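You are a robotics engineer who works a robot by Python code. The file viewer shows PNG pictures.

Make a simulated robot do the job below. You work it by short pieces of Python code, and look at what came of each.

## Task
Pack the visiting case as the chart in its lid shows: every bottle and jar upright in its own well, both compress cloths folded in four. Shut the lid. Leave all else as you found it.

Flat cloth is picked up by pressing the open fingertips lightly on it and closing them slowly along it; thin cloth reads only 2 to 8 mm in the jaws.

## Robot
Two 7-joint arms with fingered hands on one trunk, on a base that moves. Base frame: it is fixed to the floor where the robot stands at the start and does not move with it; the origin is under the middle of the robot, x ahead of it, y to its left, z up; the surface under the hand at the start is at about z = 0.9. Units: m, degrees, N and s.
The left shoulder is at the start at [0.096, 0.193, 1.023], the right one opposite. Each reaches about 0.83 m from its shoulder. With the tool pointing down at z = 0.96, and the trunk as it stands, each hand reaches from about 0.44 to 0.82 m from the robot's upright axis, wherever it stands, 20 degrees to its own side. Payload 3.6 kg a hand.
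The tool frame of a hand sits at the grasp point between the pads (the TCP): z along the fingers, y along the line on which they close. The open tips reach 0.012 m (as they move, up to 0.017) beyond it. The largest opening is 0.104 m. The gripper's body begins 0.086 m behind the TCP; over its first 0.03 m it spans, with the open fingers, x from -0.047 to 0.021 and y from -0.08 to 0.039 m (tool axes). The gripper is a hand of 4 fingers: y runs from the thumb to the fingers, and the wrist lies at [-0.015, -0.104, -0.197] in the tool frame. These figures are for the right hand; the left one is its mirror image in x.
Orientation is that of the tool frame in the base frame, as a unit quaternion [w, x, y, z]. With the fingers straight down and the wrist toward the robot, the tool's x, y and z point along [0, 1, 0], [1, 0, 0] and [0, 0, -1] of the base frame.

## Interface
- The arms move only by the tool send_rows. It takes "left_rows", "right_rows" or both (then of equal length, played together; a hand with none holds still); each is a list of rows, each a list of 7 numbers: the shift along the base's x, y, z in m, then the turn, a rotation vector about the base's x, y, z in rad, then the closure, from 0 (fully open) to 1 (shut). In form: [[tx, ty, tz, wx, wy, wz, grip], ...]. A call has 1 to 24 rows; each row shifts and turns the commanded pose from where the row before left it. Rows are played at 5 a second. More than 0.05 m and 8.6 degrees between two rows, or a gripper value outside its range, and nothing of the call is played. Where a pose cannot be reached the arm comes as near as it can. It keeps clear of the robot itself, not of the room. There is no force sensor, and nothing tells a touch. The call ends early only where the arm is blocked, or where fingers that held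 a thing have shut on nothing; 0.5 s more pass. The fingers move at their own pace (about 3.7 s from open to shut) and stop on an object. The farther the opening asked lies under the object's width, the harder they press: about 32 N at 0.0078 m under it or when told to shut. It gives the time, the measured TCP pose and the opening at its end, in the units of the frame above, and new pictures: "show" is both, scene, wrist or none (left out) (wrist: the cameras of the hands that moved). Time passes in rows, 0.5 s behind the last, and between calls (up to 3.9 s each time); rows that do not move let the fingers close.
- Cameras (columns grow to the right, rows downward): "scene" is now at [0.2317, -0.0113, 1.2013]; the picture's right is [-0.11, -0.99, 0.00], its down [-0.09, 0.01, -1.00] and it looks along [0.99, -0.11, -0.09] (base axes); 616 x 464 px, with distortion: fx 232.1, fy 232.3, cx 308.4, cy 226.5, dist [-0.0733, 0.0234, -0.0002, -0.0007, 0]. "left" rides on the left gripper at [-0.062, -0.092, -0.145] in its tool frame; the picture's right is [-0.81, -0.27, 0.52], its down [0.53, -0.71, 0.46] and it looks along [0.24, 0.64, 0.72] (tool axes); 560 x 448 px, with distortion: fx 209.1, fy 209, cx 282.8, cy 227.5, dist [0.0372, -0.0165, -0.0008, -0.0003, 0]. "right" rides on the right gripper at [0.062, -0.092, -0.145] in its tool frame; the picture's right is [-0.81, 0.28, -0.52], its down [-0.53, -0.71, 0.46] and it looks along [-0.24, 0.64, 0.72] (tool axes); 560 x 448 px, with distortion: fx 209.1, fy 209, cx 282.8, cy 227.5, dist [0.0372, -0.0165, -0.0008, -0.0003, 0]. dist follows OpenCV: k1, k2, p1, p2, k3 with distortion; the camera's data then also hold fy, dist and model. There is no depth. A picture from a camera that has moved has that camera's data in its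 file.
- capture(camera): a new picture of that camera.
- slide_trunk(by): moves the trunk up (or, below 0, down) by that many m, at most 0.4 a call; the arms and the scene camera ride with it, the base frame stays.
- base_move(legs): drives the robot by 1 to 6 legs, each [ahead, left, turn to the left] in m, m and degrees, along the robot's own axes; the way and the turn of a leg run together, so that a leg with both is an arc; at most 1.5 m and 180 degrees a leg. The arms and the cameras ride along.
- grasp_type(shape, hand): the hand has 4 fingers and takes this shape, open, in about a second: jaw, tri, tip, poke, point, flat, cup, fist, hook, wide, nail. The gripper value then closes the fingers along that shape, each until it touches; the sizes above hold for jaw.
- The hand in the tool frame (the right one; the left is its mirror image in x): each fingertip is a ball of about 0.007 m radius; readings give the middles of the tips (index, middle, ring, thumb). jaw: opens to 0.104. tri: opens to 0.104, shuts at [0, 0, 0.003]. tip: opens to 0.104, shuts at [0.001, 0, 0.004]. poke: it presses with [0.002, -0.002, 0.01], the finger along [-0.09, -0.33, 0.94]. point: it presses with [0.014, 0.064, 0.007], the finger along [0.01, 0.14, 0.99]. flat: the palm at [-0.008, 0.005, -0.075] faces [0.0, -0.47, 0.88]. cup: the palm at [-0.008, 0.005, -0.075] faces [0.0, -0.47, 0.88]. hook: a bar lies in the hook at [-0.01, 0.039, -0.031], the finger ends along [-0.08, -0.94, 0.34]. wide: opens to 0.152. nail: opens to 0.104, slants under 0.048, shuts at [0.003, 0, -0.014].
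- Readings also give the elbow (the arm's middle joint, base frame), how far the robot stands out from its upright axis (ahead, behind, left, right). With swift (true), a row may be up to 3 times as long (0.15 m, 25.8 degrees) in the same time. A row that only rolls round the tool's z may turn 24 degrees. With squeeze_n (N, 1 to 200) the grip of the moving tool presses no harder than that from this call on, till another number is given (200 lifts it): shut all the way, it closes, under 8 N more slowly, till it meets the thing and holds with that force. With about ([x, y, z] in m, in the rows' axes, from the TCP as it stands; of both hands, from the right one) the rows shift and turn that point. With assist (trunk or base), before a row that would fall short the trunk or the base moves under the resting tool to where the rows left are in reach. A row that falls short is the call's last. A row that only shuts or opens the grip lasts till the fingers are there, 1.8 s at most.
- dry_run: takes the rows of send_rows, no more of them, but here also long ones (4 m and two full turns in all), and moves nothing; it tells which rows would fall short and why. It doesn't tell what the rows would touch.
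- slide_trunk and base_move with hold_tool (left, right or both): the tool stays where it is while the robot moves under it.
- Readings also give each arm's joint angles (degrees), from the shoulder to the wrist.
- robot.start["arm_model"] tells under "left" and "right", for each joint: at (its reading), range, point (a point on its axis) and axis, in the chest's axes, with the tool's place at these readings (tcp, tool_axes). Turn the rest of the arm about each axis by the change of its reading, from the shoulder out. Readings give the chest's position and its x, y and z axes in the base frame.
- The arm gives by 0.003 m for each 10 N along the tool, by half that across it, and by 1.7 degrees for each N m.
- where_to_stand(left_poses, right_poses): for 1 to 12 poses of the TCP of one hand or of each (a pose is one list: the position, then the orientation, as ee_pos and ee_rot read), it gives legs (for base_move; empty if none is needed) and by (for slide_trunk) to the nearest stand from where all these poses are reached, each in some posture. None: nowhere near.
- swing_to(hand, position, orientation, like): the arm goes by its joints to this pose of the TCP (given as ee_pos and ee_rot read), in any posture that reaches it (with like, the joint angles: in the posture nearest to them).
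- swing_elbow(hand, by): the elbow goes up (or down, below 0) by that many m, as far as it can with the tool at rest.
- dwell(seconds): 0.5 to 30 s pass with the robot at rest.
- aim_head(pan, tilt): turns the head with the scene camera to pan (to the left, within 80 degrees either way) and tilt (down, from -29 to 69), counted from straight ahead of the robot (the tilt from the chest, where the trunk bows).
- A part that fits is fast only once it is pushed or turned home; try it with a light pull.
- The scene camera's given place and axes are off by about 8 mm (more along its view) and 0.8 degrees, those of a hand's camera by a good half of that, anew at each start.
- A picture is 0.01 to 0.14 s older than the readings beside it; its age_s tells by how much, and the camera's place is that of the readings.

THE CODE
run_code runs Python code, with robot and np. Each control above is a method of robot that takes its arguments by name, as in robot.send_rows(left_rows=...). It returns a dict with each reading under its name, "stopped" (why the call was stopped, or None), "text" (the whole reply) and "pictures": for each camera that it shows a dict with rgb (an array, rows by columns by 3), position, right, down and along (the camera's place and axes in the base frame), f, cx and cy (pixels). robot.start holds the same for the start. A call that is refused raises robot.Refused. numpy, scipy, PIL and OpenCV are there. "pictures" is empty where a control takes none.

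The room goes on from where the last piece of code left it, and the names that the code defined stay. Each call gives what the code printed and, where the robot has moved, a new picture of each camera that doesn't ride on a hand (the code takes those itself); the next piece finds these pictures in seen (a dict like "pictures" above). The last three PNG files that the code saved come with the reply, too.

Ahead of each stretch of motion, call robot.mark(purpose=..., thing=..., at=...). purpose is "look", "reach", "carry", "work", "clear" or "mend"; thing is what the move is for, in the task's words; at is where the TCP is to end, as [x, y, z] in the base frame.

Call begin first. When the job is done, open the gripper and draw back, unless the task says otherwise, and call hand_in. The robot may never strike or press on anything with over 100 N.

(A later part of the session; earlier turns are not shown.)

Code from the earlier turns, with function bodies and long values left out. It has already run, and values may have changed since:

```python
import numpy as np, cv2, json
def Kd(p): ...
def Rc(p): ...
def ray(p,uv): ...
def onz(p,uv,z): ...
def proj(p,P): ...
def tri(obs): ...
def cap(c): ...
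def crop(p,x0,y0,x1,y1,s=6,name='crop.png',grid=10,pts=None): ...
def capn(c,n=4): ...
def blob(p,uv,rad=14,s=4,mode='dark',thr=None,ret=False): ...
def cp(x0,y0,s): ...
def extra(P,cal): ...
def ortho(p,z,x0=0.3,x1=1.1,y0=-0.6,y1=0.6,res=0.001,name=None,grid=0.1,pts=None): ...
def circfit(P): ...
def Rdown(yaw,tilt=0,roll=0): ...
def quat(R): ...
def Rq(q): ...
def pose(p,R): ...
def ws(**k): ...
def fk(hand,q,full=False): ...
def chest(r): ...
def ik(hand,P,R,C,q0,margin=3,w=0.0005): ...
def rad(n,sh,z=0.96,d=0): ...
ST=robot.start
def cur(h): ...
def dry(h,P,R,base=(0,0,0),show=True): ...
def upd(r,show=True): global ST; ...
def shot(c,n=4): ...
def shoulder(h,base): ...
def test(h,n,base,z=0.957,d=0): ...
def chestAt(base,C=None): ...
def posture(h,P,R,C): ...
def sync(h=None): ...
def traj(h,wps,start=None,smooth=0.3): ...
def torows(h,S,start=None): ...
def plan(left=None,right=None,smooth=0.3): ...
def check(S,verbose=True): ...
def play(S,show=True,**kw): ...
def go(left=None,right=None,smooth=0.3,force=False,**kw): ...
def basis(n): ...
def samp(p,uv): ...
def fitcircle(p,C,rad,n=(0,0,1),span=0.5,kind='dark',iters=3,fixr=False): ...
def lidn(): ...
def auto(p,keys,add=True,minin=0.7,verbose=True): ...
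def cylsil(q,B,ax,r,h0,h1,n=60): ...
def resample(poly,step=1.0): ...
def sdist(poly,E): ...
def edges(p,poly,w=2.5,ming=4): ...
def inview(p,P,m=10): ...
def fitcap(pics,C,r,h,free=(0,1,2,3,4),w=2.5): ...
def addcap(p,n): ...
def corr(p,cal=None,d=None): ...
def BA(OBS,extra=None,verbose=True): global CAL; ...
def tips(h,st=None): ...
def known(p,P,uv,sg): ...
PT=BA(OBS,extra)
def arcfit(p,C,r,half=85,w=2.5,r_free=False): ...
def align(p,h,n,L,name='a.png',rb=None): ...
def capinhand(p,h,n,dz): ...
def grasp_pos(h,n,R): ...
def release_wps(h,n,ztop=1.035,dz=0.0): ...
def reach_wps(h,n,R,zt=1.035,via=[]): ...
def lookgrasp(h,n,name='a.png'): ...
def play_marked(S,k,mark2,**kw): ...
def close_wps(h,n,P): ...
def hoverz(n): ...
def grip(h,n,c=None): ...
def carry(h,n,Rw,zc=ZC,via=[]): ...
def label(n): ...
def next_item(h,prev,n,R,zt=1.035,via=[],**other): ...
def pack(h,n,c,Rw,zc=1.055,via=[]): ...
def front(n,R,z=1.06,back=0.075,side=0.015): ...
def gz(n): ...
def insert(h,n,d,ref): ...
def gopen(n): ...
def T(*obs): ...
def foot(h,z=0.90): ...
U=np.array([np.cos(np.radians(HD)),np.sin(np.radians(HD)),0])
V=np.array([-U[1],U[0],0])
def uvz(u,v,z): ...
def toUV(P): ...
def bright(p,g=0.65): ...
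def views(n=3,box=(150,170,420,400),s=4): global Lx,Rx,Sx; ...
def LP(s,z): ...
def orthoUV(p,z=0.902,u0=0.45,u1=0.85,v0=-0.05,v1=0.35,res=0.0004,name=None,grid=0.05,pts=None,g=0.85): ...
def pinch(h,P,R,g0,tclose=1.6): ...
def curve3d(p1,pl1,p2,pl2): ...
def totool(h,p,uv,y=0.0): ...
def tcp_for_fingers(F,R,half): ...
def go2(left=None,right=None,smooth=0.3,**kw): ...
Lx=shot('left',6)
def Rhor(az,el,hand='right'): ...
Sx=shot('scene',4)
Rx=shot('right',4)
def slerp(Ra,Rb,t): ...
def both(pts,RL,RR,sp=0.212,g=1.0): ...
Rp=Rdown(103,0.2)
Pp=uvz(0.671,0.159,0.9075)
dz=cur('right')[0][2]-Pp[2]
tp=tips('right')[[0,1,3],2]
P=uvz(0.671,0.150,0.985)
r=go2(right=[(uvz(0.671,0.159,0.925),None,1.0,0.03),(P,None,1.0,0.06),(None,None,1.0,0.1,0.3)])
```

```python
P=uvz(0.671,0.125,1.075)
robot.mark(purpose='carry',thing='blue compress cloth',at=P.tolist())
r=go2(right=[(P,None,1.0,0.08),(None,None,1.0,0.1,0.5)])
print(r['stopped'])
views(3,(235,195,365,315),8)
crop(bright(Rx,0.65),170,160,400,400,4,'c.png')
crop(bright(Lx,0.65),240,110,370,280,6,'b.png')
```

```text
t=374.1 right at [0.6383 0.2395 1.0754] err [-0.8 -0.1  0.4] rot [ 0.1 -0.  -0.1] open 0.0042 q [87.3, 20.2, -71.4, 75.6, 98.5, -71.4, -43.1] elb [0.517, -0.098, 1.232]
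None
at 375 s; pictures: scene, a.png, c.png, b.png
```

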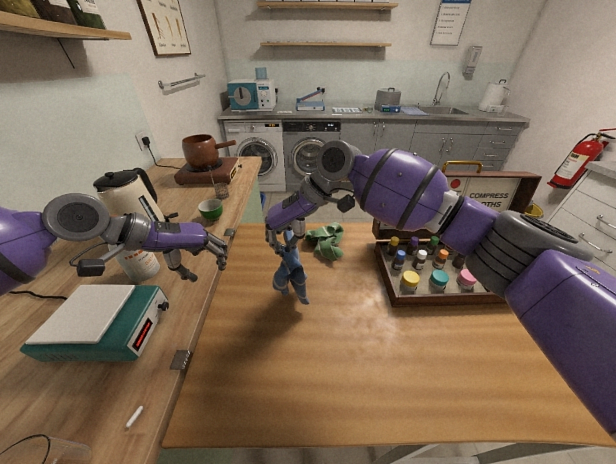

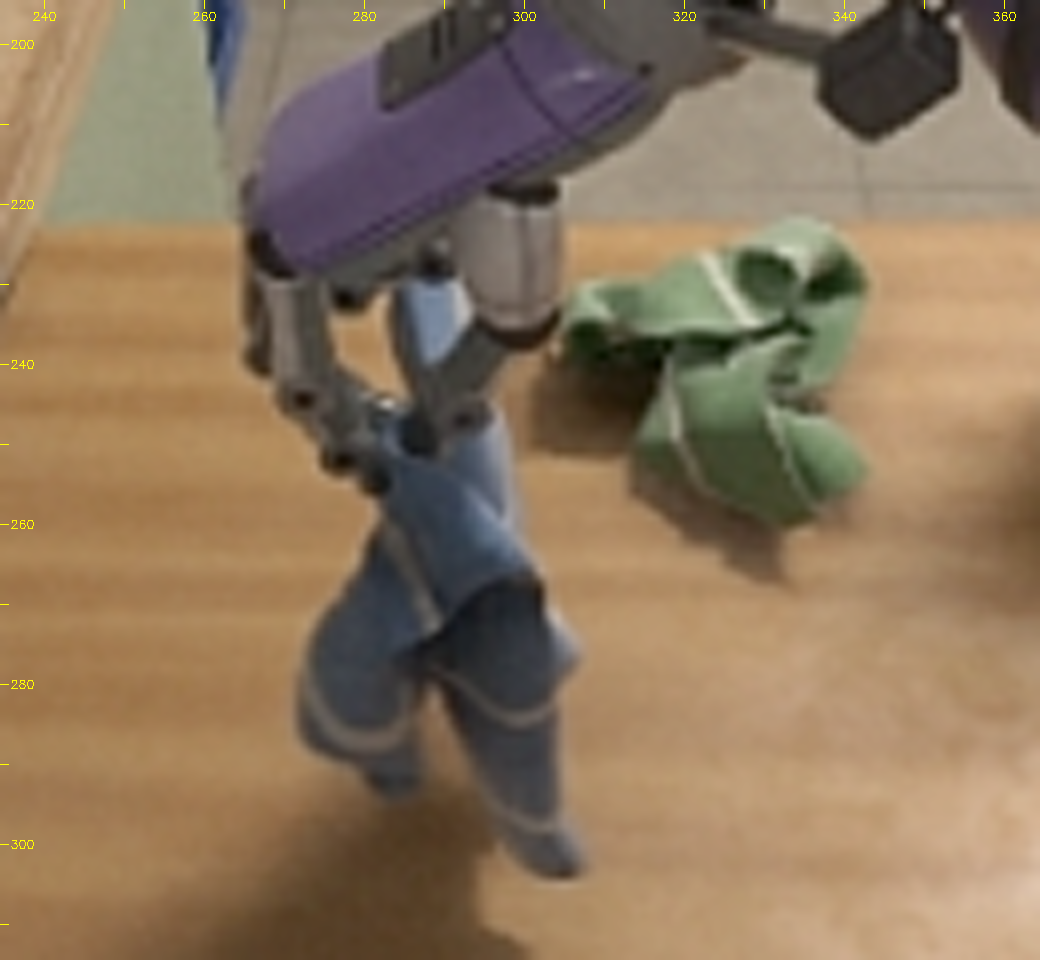

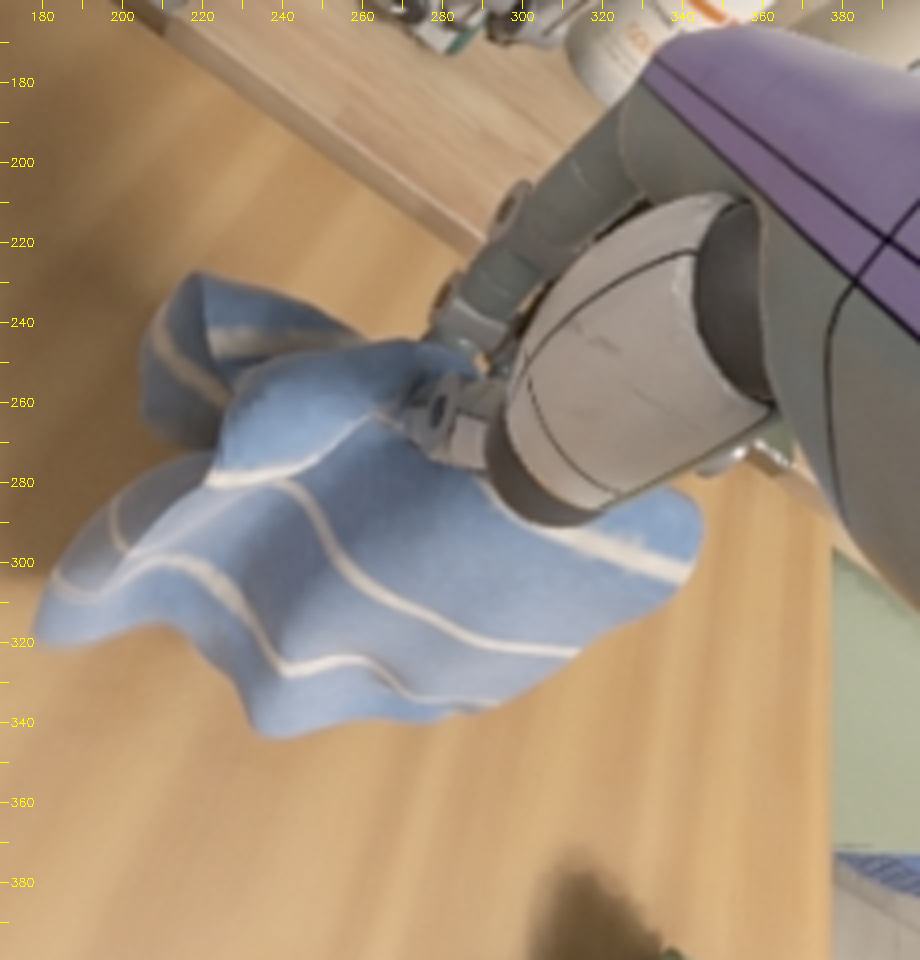

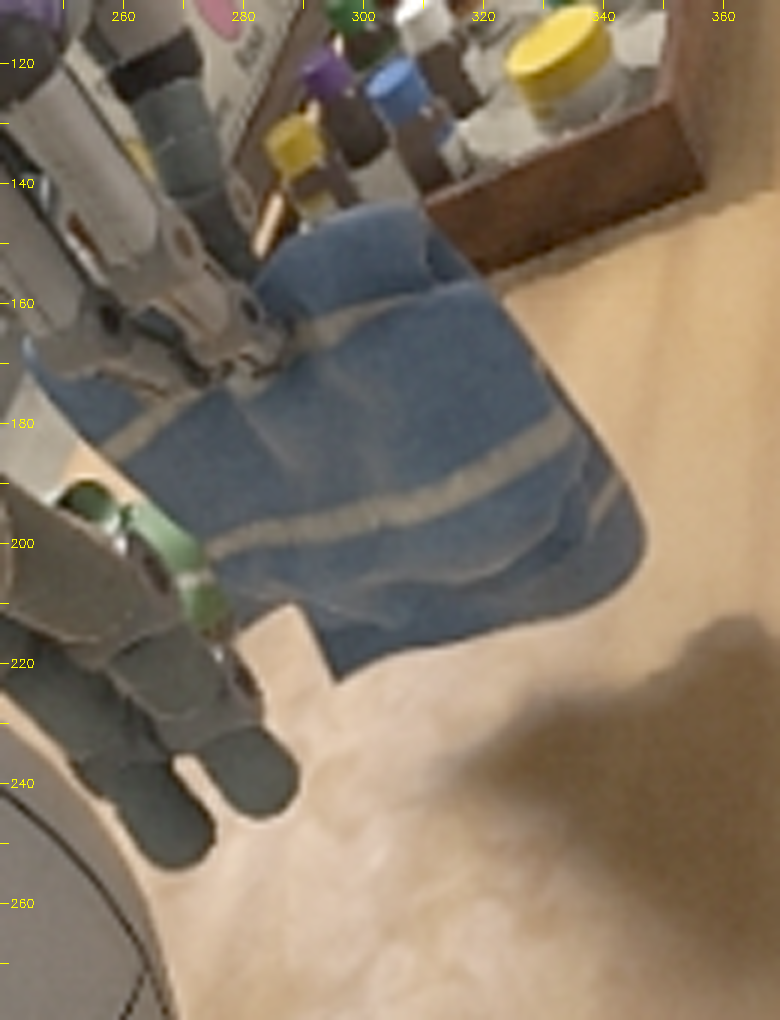

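```python
tc=toUV(cur('right')[0]); print(tc)
for nm,obs in [('Rcrease end',[(Sx,(305.5,304)),(Rx,(179,319))]),('centre',[(Sx,(300.5,267)),(Rx,(222,279)),(Lx,(310,146))]),('ridge far',[(Sx,(287,229.5)),(Rx,(342,288))]),('bump',[(Sx,(306.5,277)),(Rx,(237,343))]),('Lcrease end',[(Sx,(284,294)),(Rx,(210,268)),(Lx,(346,204))]),('Ls2',[(Sx,(289,273.5)),(Lx,(320,157))]),('Rs5',[(Sx,(304,298)),(Rx,(190,310))])]:
    print(nm,(toUV(T(*obs))-tc).round(3))
for nm,uv in [('D?',(295.5,223.5)),('notch',(289,210)),('A?',(278,214)),('s1 far',(274,203)),('s2 far',(257,185)),('ridge far',(244,168))]:
    rr=ray(corr(Lx),uv); d=rr[1] if isinstance(rr,tuple) else rr; o=corr(Lx)['position']
    out=[]
    for v in [0.15,0.135,0.12,0.10]:
        t=(v-o@V)/(d@V); out.append((toUV(o+t*d)-tc).round(3).tolist())
    print(nm,out)
crop(bright(Lx,0.6),235,135,355,235,9,'b.png')
```

```text
[0.67019153 0.12502183 1.0754    ]
[0.6094 0.1914 0.9196] [[0.8, 0.3], [1.6, -1.4]]
Rcrease end [-0.037 -0.042 -0.156]
[0.6086 0.2016 1.0599] [[0.8, -0.5], [1.1, -1.7], [0.8, 0.6]]
centre [-0.036 -0.032 -0.016]
[0.6916 0.251  1.0892] [[-0.1, -0.3], [-0.8, 0.1]]
ridge far [0.055 0.002 0.014]
[0.6807 0.2036 0.9388] [[-0.3, -0.2], [-0.5, 0.5]]
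bump [ 0.036 -0.043 -0.137]
[0.5897 0.2388 0.9707] [[0.8, 2.2], [-3.1, -2.6], [-6.2, 0.5]]
Lcrease end [-0.048  0.008 -0.105]
[0.5886 0.224  1.0548] [[-0.0, 0.4], [-0.6, -0.2]]
Ls2 [-0.052 -0.007 -0.021]
[0.6108 0.1977 0.9436] [[-0.2, -0.1], [-0.4, 0.3]]
Rs5 [-0.034 -0.036 -0.132]
D? [[0.036, 0.025, -0.111], [0.05, 0.01, -0.128], [0.065, -0.005, -0.145], [0.084, -0.025, -0.167]]
notch [[0.026, 0.025, -0.074], [0.04, 0.01, -0.089], [0.054, -0.005, -0.103], [0.072, -0.025, -0.122]]
A? [[0.052, 0.025, -0.078], [0.068, 0.01, -0.092], [0.083, -0.005, -0.107], [0.104, -0.025, -0.126]]
s1 far [[0.041, 0.025, -0.051], [0.056, 0.01, -0.064], [0.071, -0.005, -0.077], [0.091, -0.025, -0.093]]
s2 far [[0.042, 0.025, -0.008], [0.057, 0.01, -0.018], [0.072, -0.005, -0.027], [0.092, -0.025, -0.04]]
ridge far [[0.038, 0.025, 0.025], [0.053, 0.01, 0.018], [0.068, -0.005, 0.01], [0.087, -0.025, 0.001]]
at 375 s; pictures: b.png
```

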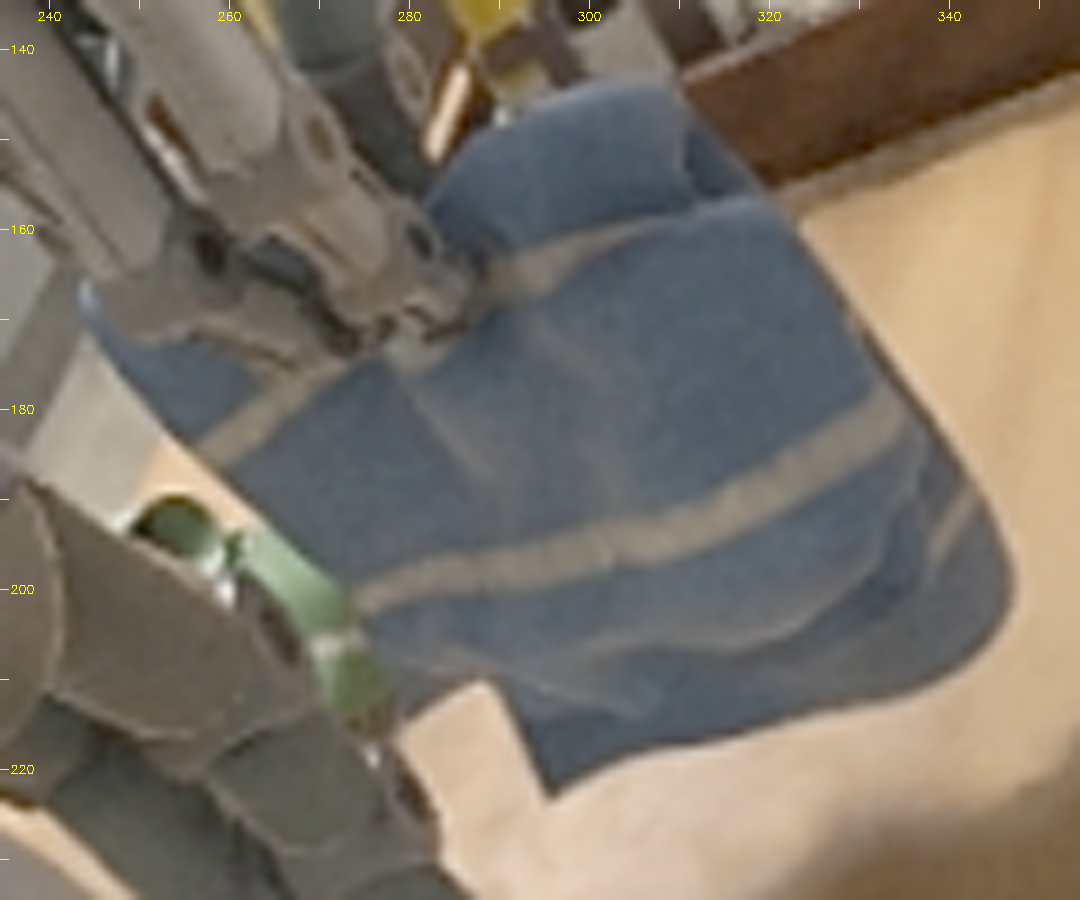

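```python
print({k:v for k,v in ST.items() if k not in('pictures','text') and not k.startswith('left') and not k.startswith('right')})
print({k:toUV(np.array(v)).round(3).tolist() for k,v in PT.items() if k.startswith('k') or k.startswith('c')})
print(list(PT.keys()))
crop(bright(Sx,0.8),360,150,600,320,4,'a.png')
```

```text
{'stopped': None, 'time': 374.1, 'trunk travel left (down, up)': [-0.518, 0.018], 'robot x, y, heading': [0.1551, 0.1153, 9.8], 'stands out': [0.56, 0.26, 0.55, 0.35], 'chest position': [0.1594, 0.1171, 1.3005], 'chest axes': [[0.9657, 0.1695, -0.1967], [-0.1728, 0.985, 0.0], [0.1938, 0.034, 0.9805]], 'head pan, tilt': [0.0, 38.1]}
{'c_arnica': [0.805, 0.098, 0.975], 'c_comfrey': [0.964, 0.082, 0.953], 'c_elder': [0.437, 0.076, 0.974], 'c_gentian': [0.517, 0.062, 0.974], 'c_ginger': [0.464, 0.159, 0.975], 'c_hawthorn': [0.871, -0.063, 0.975], 'c_marigold': [0.535, -0.498, 0.953], 'c_rose': [0.507, -0.175, 0.952], 'c_thyme': [0.528, -0.011, 0.974], 'c_valerian': [0.592, -0.312, 0.974], 'c_yarrow': [0.551, 0.156, 0.975], 'k_BLtop': [0.847, -0.14, 0.938], 'k_BRtop': [0.852, -0.617, 0.938], 'k_FLbot': [0.636, -0.141, 0.9], 'k_FLtop': [0.634, -0.143, 0.942], 'k_LidTL': [0.885, -0.141, 1.151], 'k_LidTR': [0.884, -0.606, 1.151]}
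['c_arnica', 'c_comfrey', 'c_elder', 'c_gentian', 'c_ginger', 'c_hawthorn', 'c_marigold', 'c_rose', 'c_thyme', 'c_valerian', 'c_yarrow', 'd_arnica', 'd_comfrey', 'd_elder', 'd_gentian', 'd_ginger', 'd_hawthorn', 'd_marigold', 'd_rose', 'd_thyme', 'd_valerian', 'd_yarrow', 'k_BLtop', 'k_BRtop', 'k_FLbot', 'k_FLtop', 'k_LidTL', 'k_LidTR', 'w_arnica', 'w_comfrey', 'w_elder', 'w_gentian', 'w_ginger', 'w_hawthorn', 'w_marigold', 'w_rose', 'w_thyme', 'w_valerian', 'w_yarrow']
at 375 s; pictures: a.png
```

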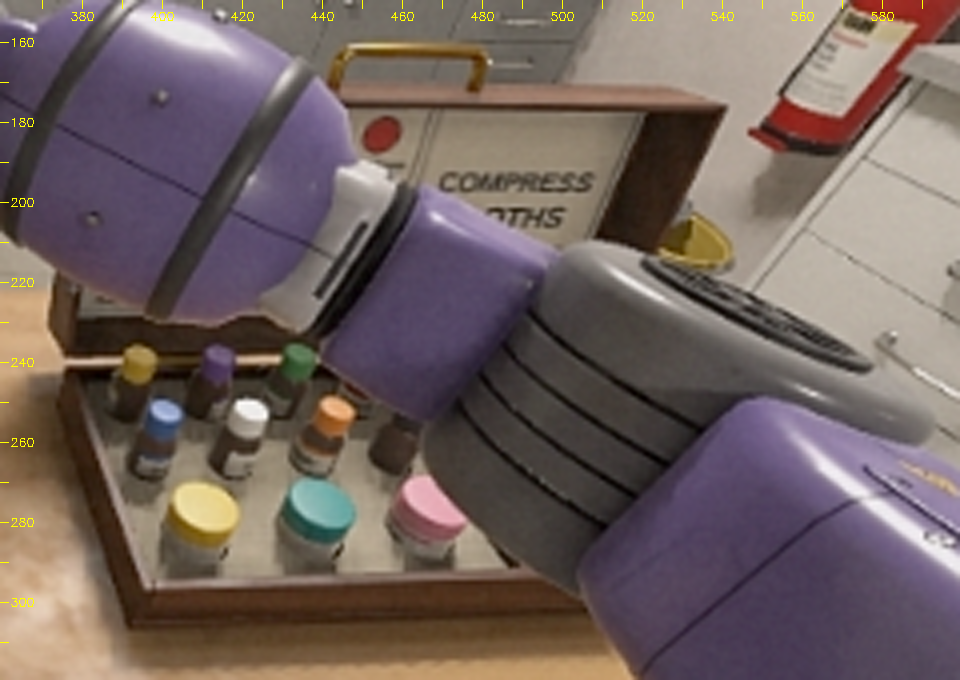

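```python
def laypath(du=0,dv=0,v=-0.50):
    W=[(uvz(0.74,0.0,1.15),Rdown(75,8),1.0,0.16),(uvz(0.745,-0.25,1.175),Rdown(38,14),1.0,0.16),(uvz(0.78,v+0.02,1.165),Rdown(12,20),1.0,0.14),(uvz(0.825,v,1.11),Rdown(10,24),1.0,0.08),
       (uvz(0.848,v,1.068),Rdown(10,25),1.0,0.06),(uvz(0.80,v,1.03),Rdown(10,20),1.0,0.06),(uvz(0.755,v,0.985),Rdown(10,12),1.0,0.06),(uvz(0.722,v,0.94),Rdown(10,4),1.0,0.05)]
    return [(P+U*du+V*dv,R,g,s) for P,R,g,s in W]
for du,dv in[(-0.08,0),(-0.08,0.03)]:
    S=plan(None,laypath(du,dv)); print(du,dv,len(S['right']),check(S))
```

```text
-0.08 0 47 True
-0.08 0.03 47 True
at 375 s; pictures: scene
```

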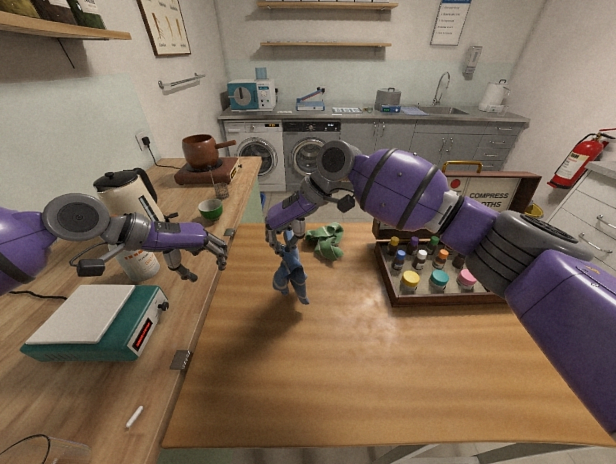

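```python
robot.mark(purpose='carry',thing='blue compress cloth',at=uvz(0.78,-0.495,1.15).tolist())
r=go2(right=[(uvz(0.675,0.02,1.15),Rdown(80,8),1.0,0.14),(uvz(0.69,-0.25,1.175),Rdown(40,14),1.0,0.17),(uvz(0.715,-0.495,1.15),Rdown(10,21),1.0,0.15)])
r=robot.base_move(legs=[[0.075,0,0]]); upd(r,True); sync()
print(r['stopped'],toUV(cur('right')[0]),r['robot x, y, heading'])
Sx=shot('scene',3);Rx=shot('right',3)
crop(bright(Sx,0.8),400,150,616,350,5,'a.png');crop(bright(Rx,0.8),0,60,460,448,2,'c.png',grid=20)
```

```text
t=380.1 right at [ 0.789  -0.3634  1.1505] err [-1.1 -0.1  0.5] rot [-0.1 -0.   0. ] open 0.0039 q [76.2, 79.7, -57.8, 66.3, 103.1, -39.6, -23.9] elb [0.342, -0.353, 1.276]
t 381.8 stopped: None
left [0.6329, 0.4063, 1.0705] [0.081, 0.936, 0.34, 0.03] open 0.0422 q [82.9, 71.9, -77.1, 109.7, 106.3, -45.3, -32.8] elb [0.288, 0.627, 1.263]
right [0.8631, -0.3499, 1.1505] [0.118, 0.632, 0.754, 0.139] open 0.0039 q [76.2, 79.7, -57.8, 66.4, 102.9, -39.5, -23.7] elb [0.417, -0.34, 1.276]
None [ 0.78922807 -0.49445997  1.1505    ] [0.2353, 0.1299, 9.9]
at 382 s; pictures: scene, a.png, c.png
```

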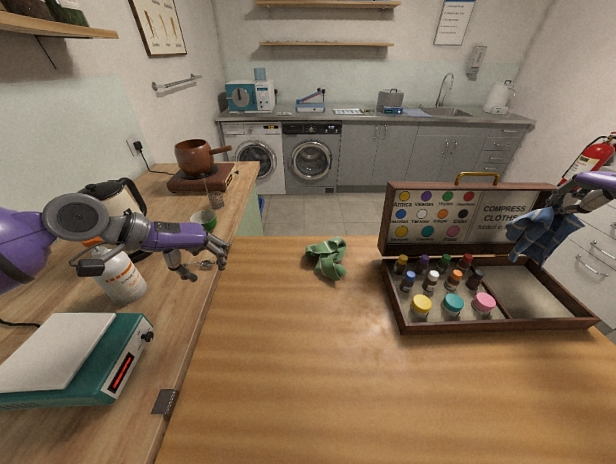

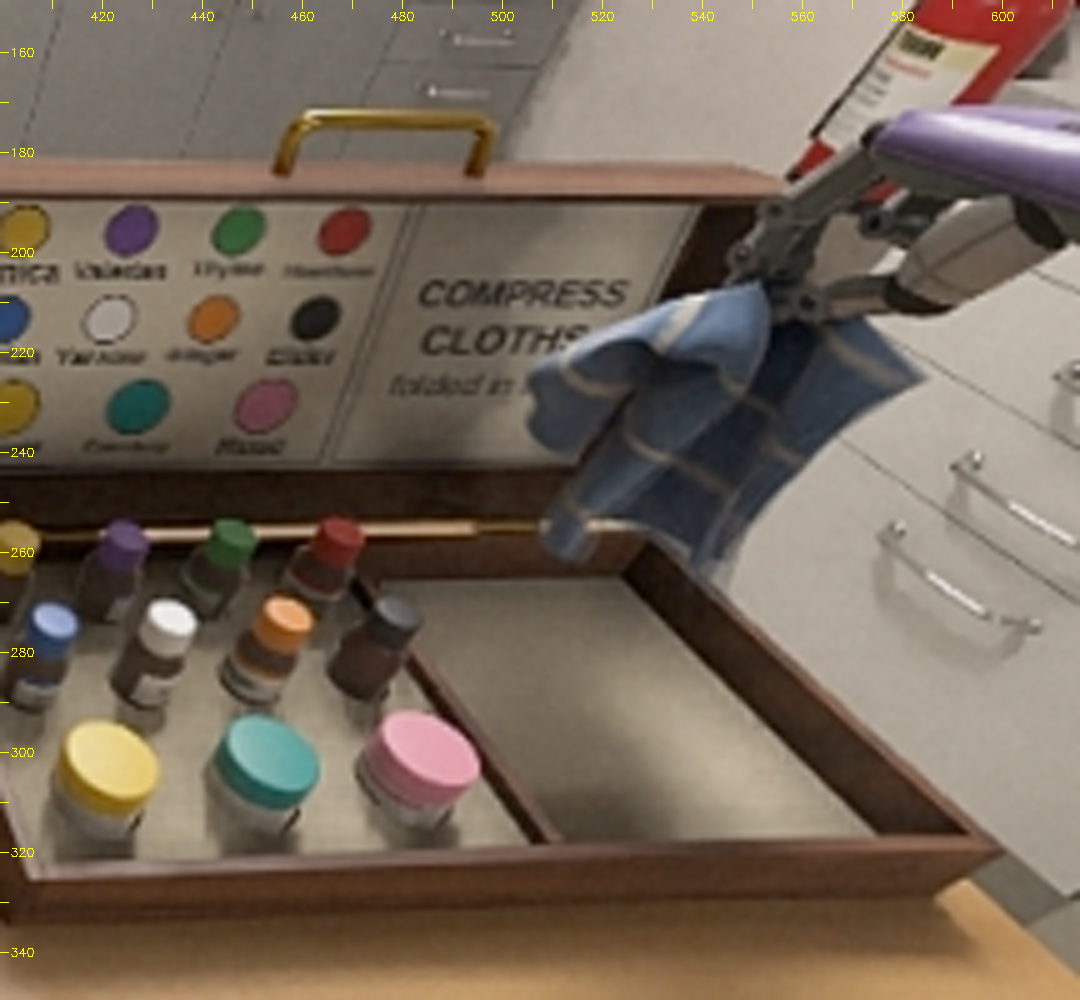

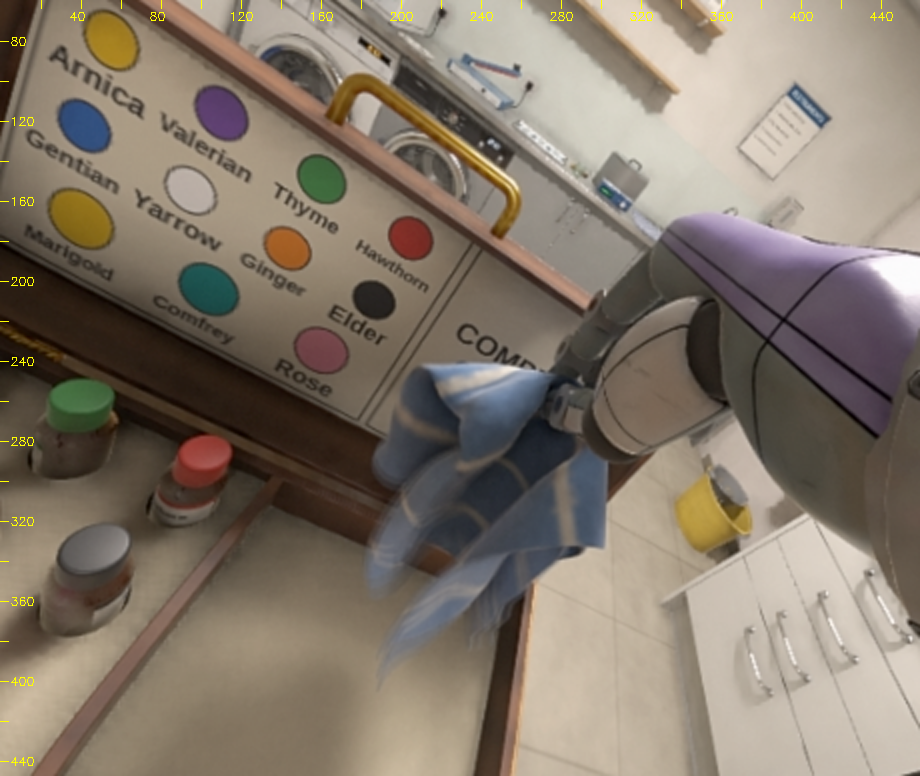

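```python
Sx=shot('scene',3);Rx=shot('right',3)
crop(bright(Sx,0.65),490,185,600,295,9,'a.png');crop(bright(Rx,0.65),165,220,335,420,5,'c.png')
```

```text
at 384 s; pictures: a.png, c.png
```

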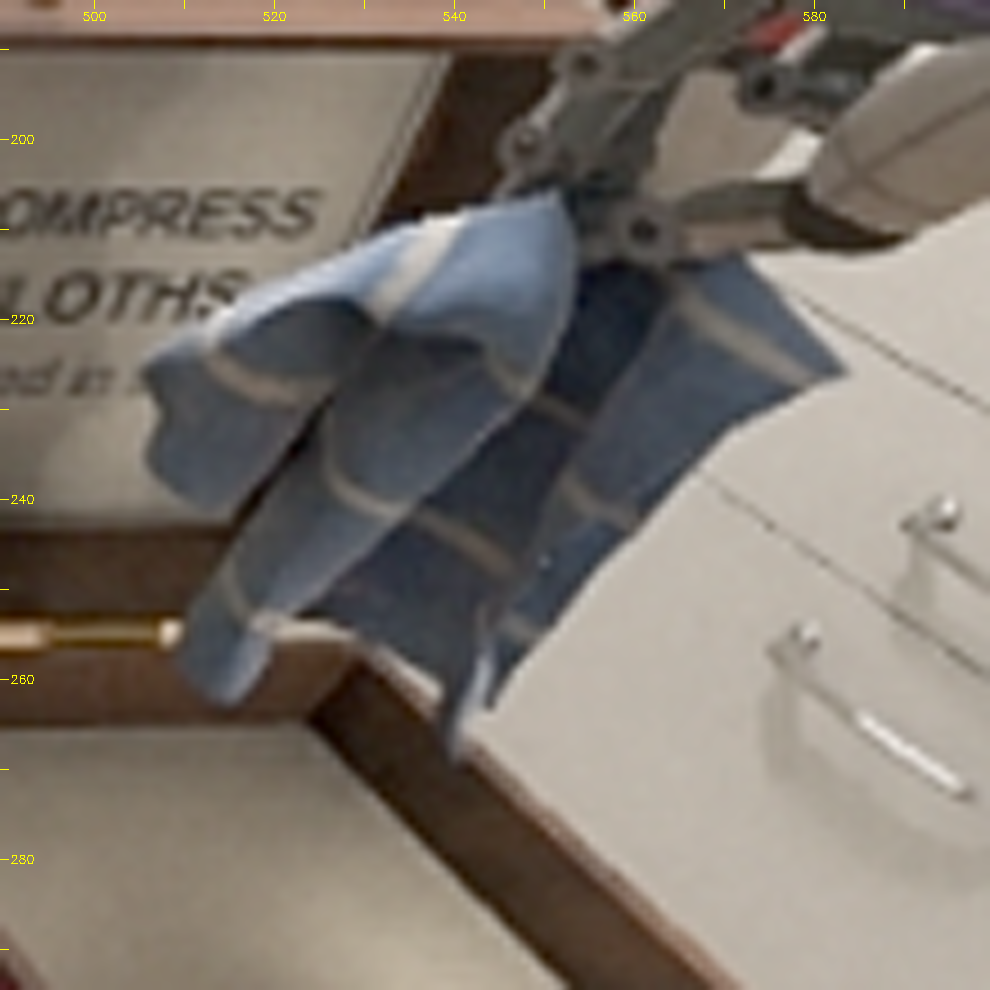

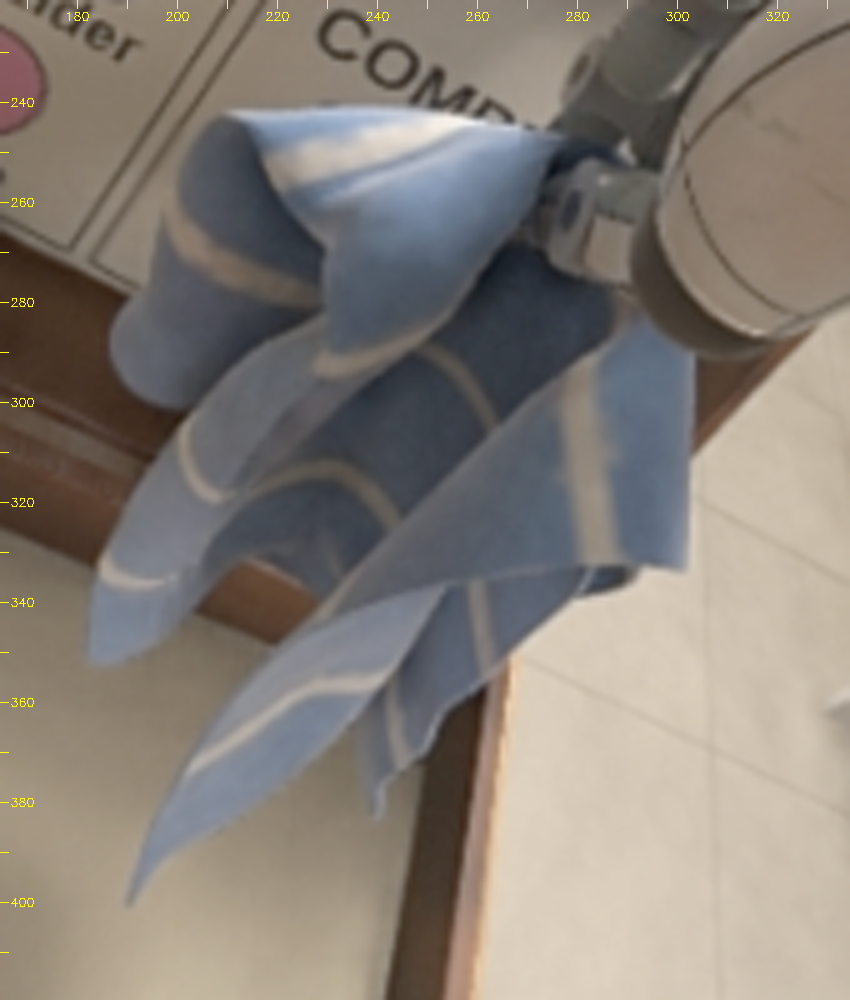

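```python
tc=toUV(cur('right')[0]); print(tc)
for nm,obs in [('C',[(Sx,(540,269)),(Rx,(190,400.5))]),('B',[(Sx,(544,263.5)),(Rx,(239.5,383))]),('ridge open end',[(Sx,(583.5,226)),(Rx,(302,333.5))]),('s3 open end',[(Sx,(578,227)),(Rx,(286,332))]),('Rcrease end',[(Sx,(514.5,263)),(Rx,(183,352))]),('Lcrease end',[(Sx,(512,241)),(Rx,(195,299))]),('s2 crease',[(Sx,(531,219.5)),(Rx,(220,256))]),('s3 crease',[(Sx,(543,224)),(Rx,(229,292))]),('s5 crease',[(Sx,(515,248)),(Rx,(185,333))]),('s4 B',[(Sx,(560,242.5)),(Rx,(262,355))])]:
    print(nm,(toUV(T(*obs))-tc).round(3))
for nm,uv,z in [('BRfloor',(524,265),0.909),('BRtop',(529.5,256.5),0.938),('FRin',(593,317),0.942),('divF',(511,318),0.935),('divB',(471,264),0.935)]:
    print(nm,toUV(onz(corr(Sx),uv,z)).round(3))
print(toUV(T((Sx,(455.5,184)),(Rx,(166,119)))),toUV(T((Sx,(494.5,185)),(Rx,(248,177)))),toUV(T((Sx,(460,173.5)),(Rx,(176,99)))),toUV(T((Sx,(496,174.5)),(Rx,(256,156)))))
```

```text
[ 0.78922807 -0.49445997  1.1505    ]
[ 0.8045 -0.3624  1.0144] [[0.1, 0.1], [0.0, -0.2]]
C [-0.06  -0.002 -0.136]
[ 0.8475 -0.4076  0.9962] [[-0.2, -0.1], [0.0, 0.5]]
B [-0.025 -0.054 -0.154]
[ 0.8232 -0.3875  1.1384] [[0.0, 0.0], [0.0, 0.0]]
ridge open end [-0.046 -0.03  -0.012]
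[ 0.8182 -0.375   1.1369] [[0.3, 0.4], [0.1, -1.5]]
s3 open end [-0.049 -0.017 -0.014]
[ 0.8451 -0.3354  0.9891] [[-0.1, -0.2], [-0.1, 0.6]]
Rcrease end [-0.015  0.017 -0.161]
[ 0.8647 -0.3093  1.046 ] [[0.1, 0.2], [0.2, -0.4]]
Lcrease end [ 0.009  0.04  -0.105]
[ 0.8516 -0.3044  1.1251] [[0.0, 0.0], [0.0, -0.0]]
s2 crease [-0.003  0.047 -0.025]
[ 0.8364 -0.3265  1.1206] [[0.9, 1.9], [1.9, -5.9]]
s3 crease [-0.022  0.028 -0.03 ]
[ 0.8462 -0.3195  1.0315] [[1.9, 2.5], [1.9, -8.0]]
s5 crease [-0.011  0.033 -0.119]
[ 0.835 -0.388  1.078] [[0.4, 0.4], [0.0, -1.4]]
s4 B [-0.034 -0.033 -0.073]
BRfloor [ 0.836 -0.603  0.909]
BRtop [ 0.845 -0.61   0.938]
FRin [ 0.642 -0.6    0.942]
divF [ 0.647 -0.407  0.935]
divB [ 0.822 -0.406  0.935]
[ 0.9559 -0.1552  1.1484] [[-0.0, 0.1], [0.1, -0.1]]
[ 0.973  -0.2648  1.1485] [[0.1, -0.2], [-0.3, 0.4]]
[ 0.9582 -0.1568  1.1758] [[-0.3, 0.8], [1.3, -1.5]]
[ 0.978  -0.2581  1.1758] [[0.0, -0.0], [-0.0, 0.0]]
[ 0.91438831 -0.31886612  1.14838561] [ 0.9122007  -0.42974778  1.14851387] [ 0.91645459 -0.32084594  1.17580259] [ 0.91834079 -0.42401134  1.17579829]
at 384 s; pictures: none, as the robot has not moved
```

```python
P=uvz(0.735,-0.47,1.15)
robot.mark(purpose='mend',thing='blue compress cloth',at=P.tolist())
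r=go2(right=[(P,Rdown(5,-16),1.0,0.06,1.4),(None,None,1.0,0.1,0.8)])
Sx=shot('scene',2);Rx=shot('right',2)
crop(bright(Sx,0.65),490,185,616,320,7,'a.png');crop(bright(Rx,0.65),145,200,375,448,4,'c.png')
```

```text
t=387.0 right at [ 0.8064 -0.3347  1.1496] err [ 1.   0.5 -0.4] rot [ 0.2 -0.2  0. ] open 0.0036 q [95.9, 65.1, -62.1, 52.0, 77.7, -85.6, -10.7] elb [0.487, -0.297, 1.295]
at 387 s; pictures: scene, a.png, c.png
```

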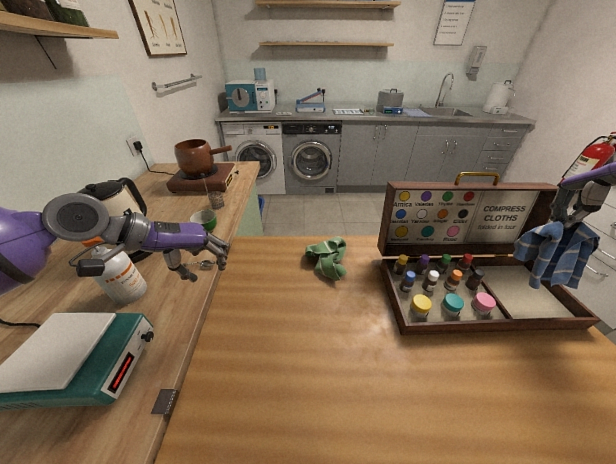

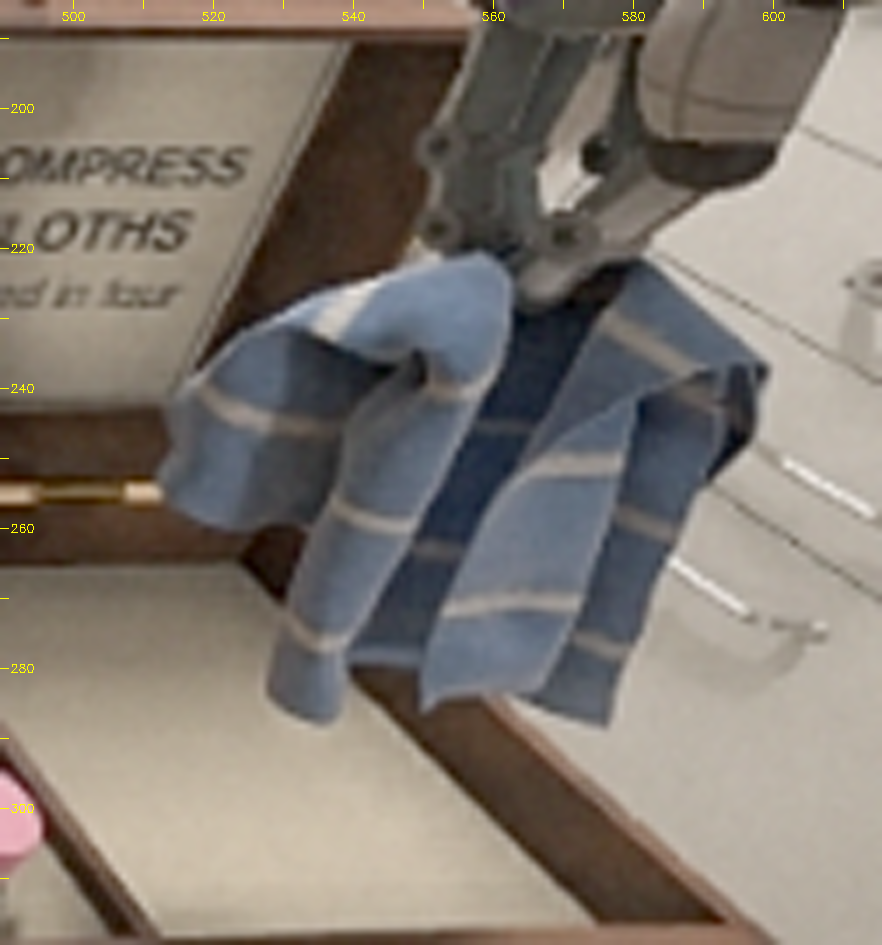

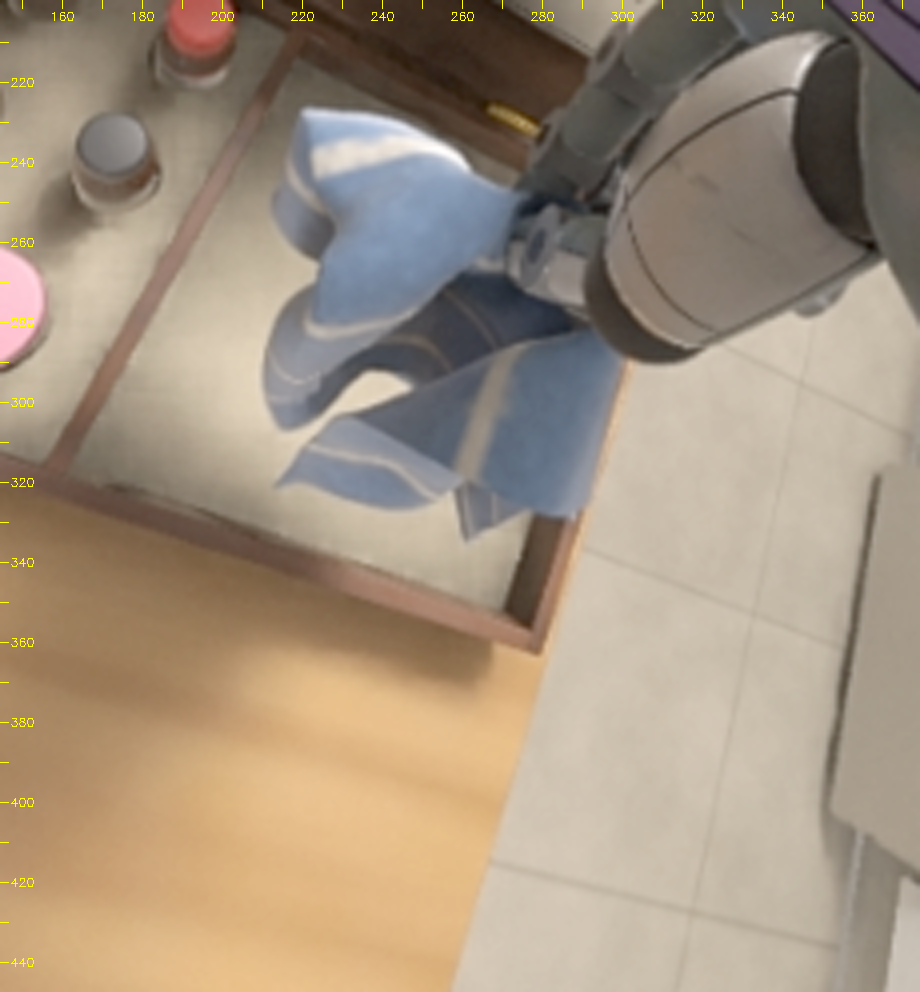

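```python
print([j['range'] for j in robot.start['arm_model']['right']['joints']] if 'joints' in robot.start['arm_model']['right'] else robot.start['arm_model']['right'])
tc=toUV(cur('right')[0]); print(tc)
for nm,obs in [('C',[(Sx,(550,286.5)),(Rx,(213.5,321))]),('B',[(Sx,(576.5,288.5)),(Rx,(261.5,335))]),('ridge open end',[(Sx,(599,237.5)),(Rx,(288,329))]),('Rcrease end',[(Sx,(536,288)),(Rx,(217,306.5))]),('Lcrease end',[(Sx,(520,259)),(Rx,(222,262))])]:
    print(nm,(toUV(T(*obs))-tc).round(3))
```

```text
{'at': [42.46, 134.3, 41.78, 88.46, 126.57, -92.01, 26.49], 'range': [[-66.0, 170.0], [-23.0, 147.0], [-147.0, 147.0], [2.0, 144.0], [-164.0, 164.0], [-115.0, 115.0], [-172.0, 172.0]], 'point': [[0.02, -0.1246, 0.0], [0.02, -0.1926, 0.0], [-0.0241, -0.2596, 0.0482], [-0.1204, -0.4024, 0.1857], [-0.1145, -0.3825, 0.2801], [-0.0723, -0.2952, 0.4502], [-0.0195, -0.2952, 0.4349]], 'axis': [[0.0, -1.0, 0.0], [-0.7377, 0.0, -0.6751], [-0.4715, -0.7158, 0.5152], [-0.8518, 0.5208, -0.056], [0.2155, 0.4459, 0.8688], [0.1241, -0.895, 0.4285], [0.9605, -0.0002, -0.2784]], 'slides': [False, False, False, False, False, False, False], 'tcp': [0.1295, -0.2802, 0.355], 'tool_axes': [[0.0001, 1.0, -0.0002], [0.8004, 0.0, 0.5995], [0.5995, -0.0002, -0.8004]]}
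[ 0.73602893 -0.46964505  1.1496    ]
[ 0.737  -0.3362  1.0278] [[0.2, 0.1], [-0.0, -0.3]]
C [-0.069  0.011 -0.122]
[ 0.7514 -0.4056  1.0166] [[-0.2, -0.1], [0.1, 0.2]]
B [-0.066 -0.06  -0.133]
[ 0.7645 -0.3643  1.152 ] [[1.2, 0.2], [-0.6, -1.8]]
ridge open end [-0.046 -0.022  0.002]
[ 0.7534 -0.3343  0.9993] [[0.7, 0.4], [-0.2, -1.0]]
Rcrease end [-0.052  0.01  -0.15 ]
[ 0.7991 -0.2996  1.0428] [[1.3, 0.8], [-0.2, -2.3]]
Lcrease end [-0.001  0.036 -0.107]
at 387 s; pictures: none, as the robot has not moved
```

```python
P=uvz(0.66,-0.27,1.165)
for tl,rl in[(-38,25),(-32,25),(-28,25)]:
    W=[(P,Rdown(10,tl,rl),1.0,0.12,1.8),(None,None,1.0,0.1,0.8)]
    if check(plan(None,W)): break
print(tl,rl)
robot.mark(purpose='mend',thing='blue compress cloth',at=P.tolist())
r=go2(right=W)
Sx=shot('scene',2);Rx=shot('right',2)
c=proj(corr(Sx),cur('right')[0][None])[0].astype(int);print(c)
crop(bright(Sx,0.65),c[0]-75,c[1]-40,min(616,c[0]+75),c[1]+110,6,'a.png');crop(bright(Rx,0.65),145,200,375,448,4,'c.png')
```

```text
-38 25
t=390.4 right at [ 0.6972 -0.1514  1.1644] err [ 0.3 -0.1 -0.6] rot [-0.1  0.1  0.1] open 0.0013 q [89.8, 69.1, -60.7, 81.5, 102.5, -101.5, 30.4] elb [0.469, -0.311, 1.2819]
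[505 244]
at 391 s; pictures: scene, a.png, c.png
```

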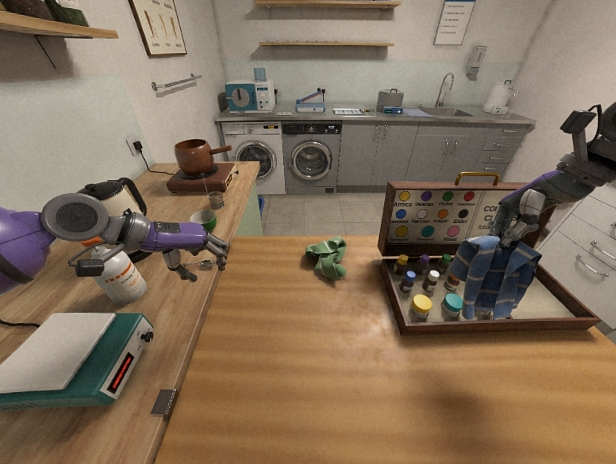

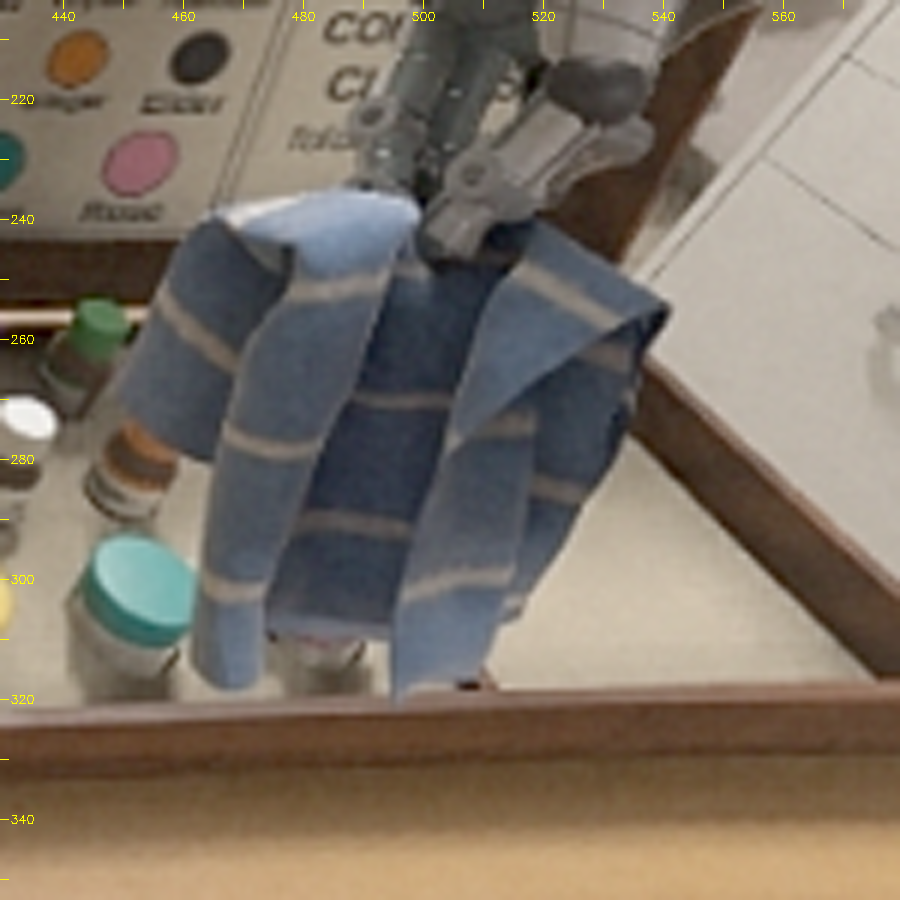

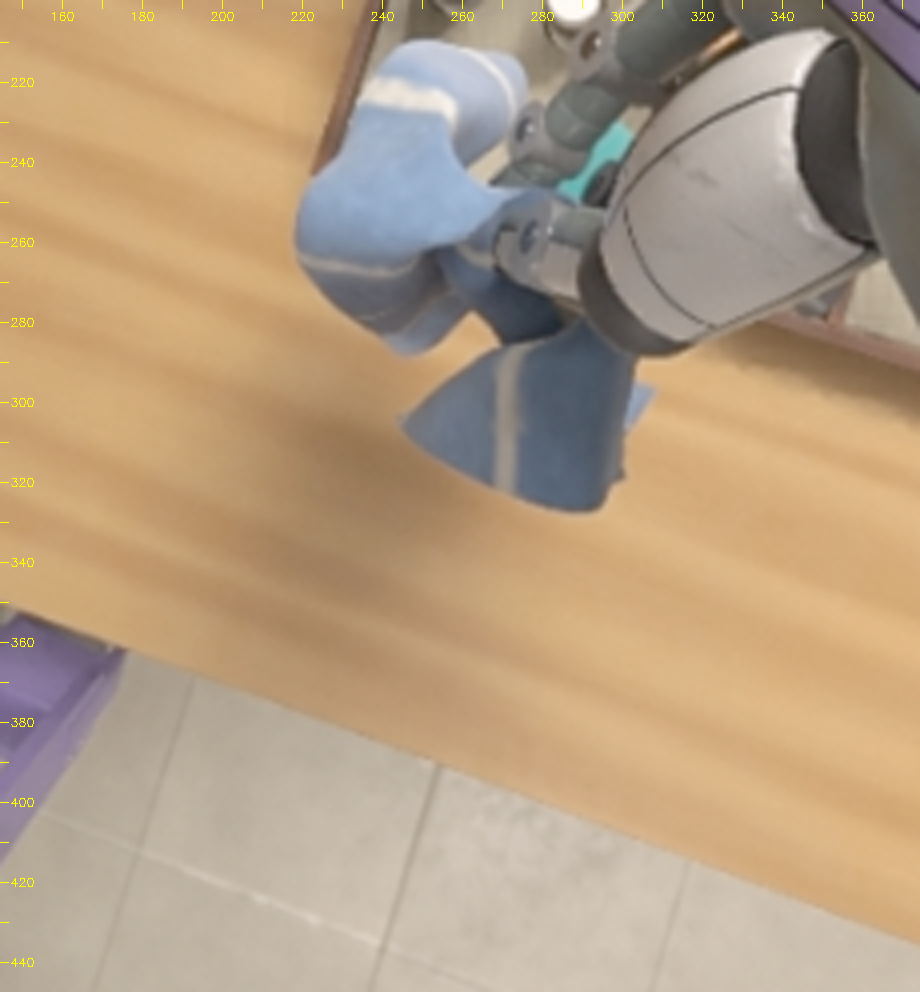

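```python
W=[(uvz(0.60,-0.05,1.14),Rdown(15,-25,10),1.0,0.14),(uvz(0.56,0.10,1.085),Rdown(15,-15,0),1.0,0.12),(uvz(0.575,0.12,1.045),Rdown(12,-18,0),1.0,0.07),(uvz(0.63,0.125,1.02),Rdown(10,-24,0),1.0,0.08),(uvz(0.69,0.125,0.985),Rdown(10,-30,0),1.0,0.08),(uvz(0.735,0.125,0.938),Rdown(10,-35,0),1.0,0.06)]
robot.mark(purpose='mend',thing='blue compress cloth',at=W[-1][0].tolist())
r=go2(right=W)
views(3,(230,240,390,380),6)
crop(bright(Rx,0.65),100,160,400,448,3,'c.png')
crop(bright(Lx,0.65),260,160,440,340,5,'b.png')
```

```text
t=398.6 right at [0.702  0.251  0.9376] err [-0.1  0.3 -0.4] rot [-0.1  0.1  0.2] open 0.0013 q [84.1, 5.0, -86.5, 58.5, 72.5, -81.6, 54.1] elb [0.582, -0.002, 1.204]
at 399 s; pictures: scene, a.png, c.png, b.png
```

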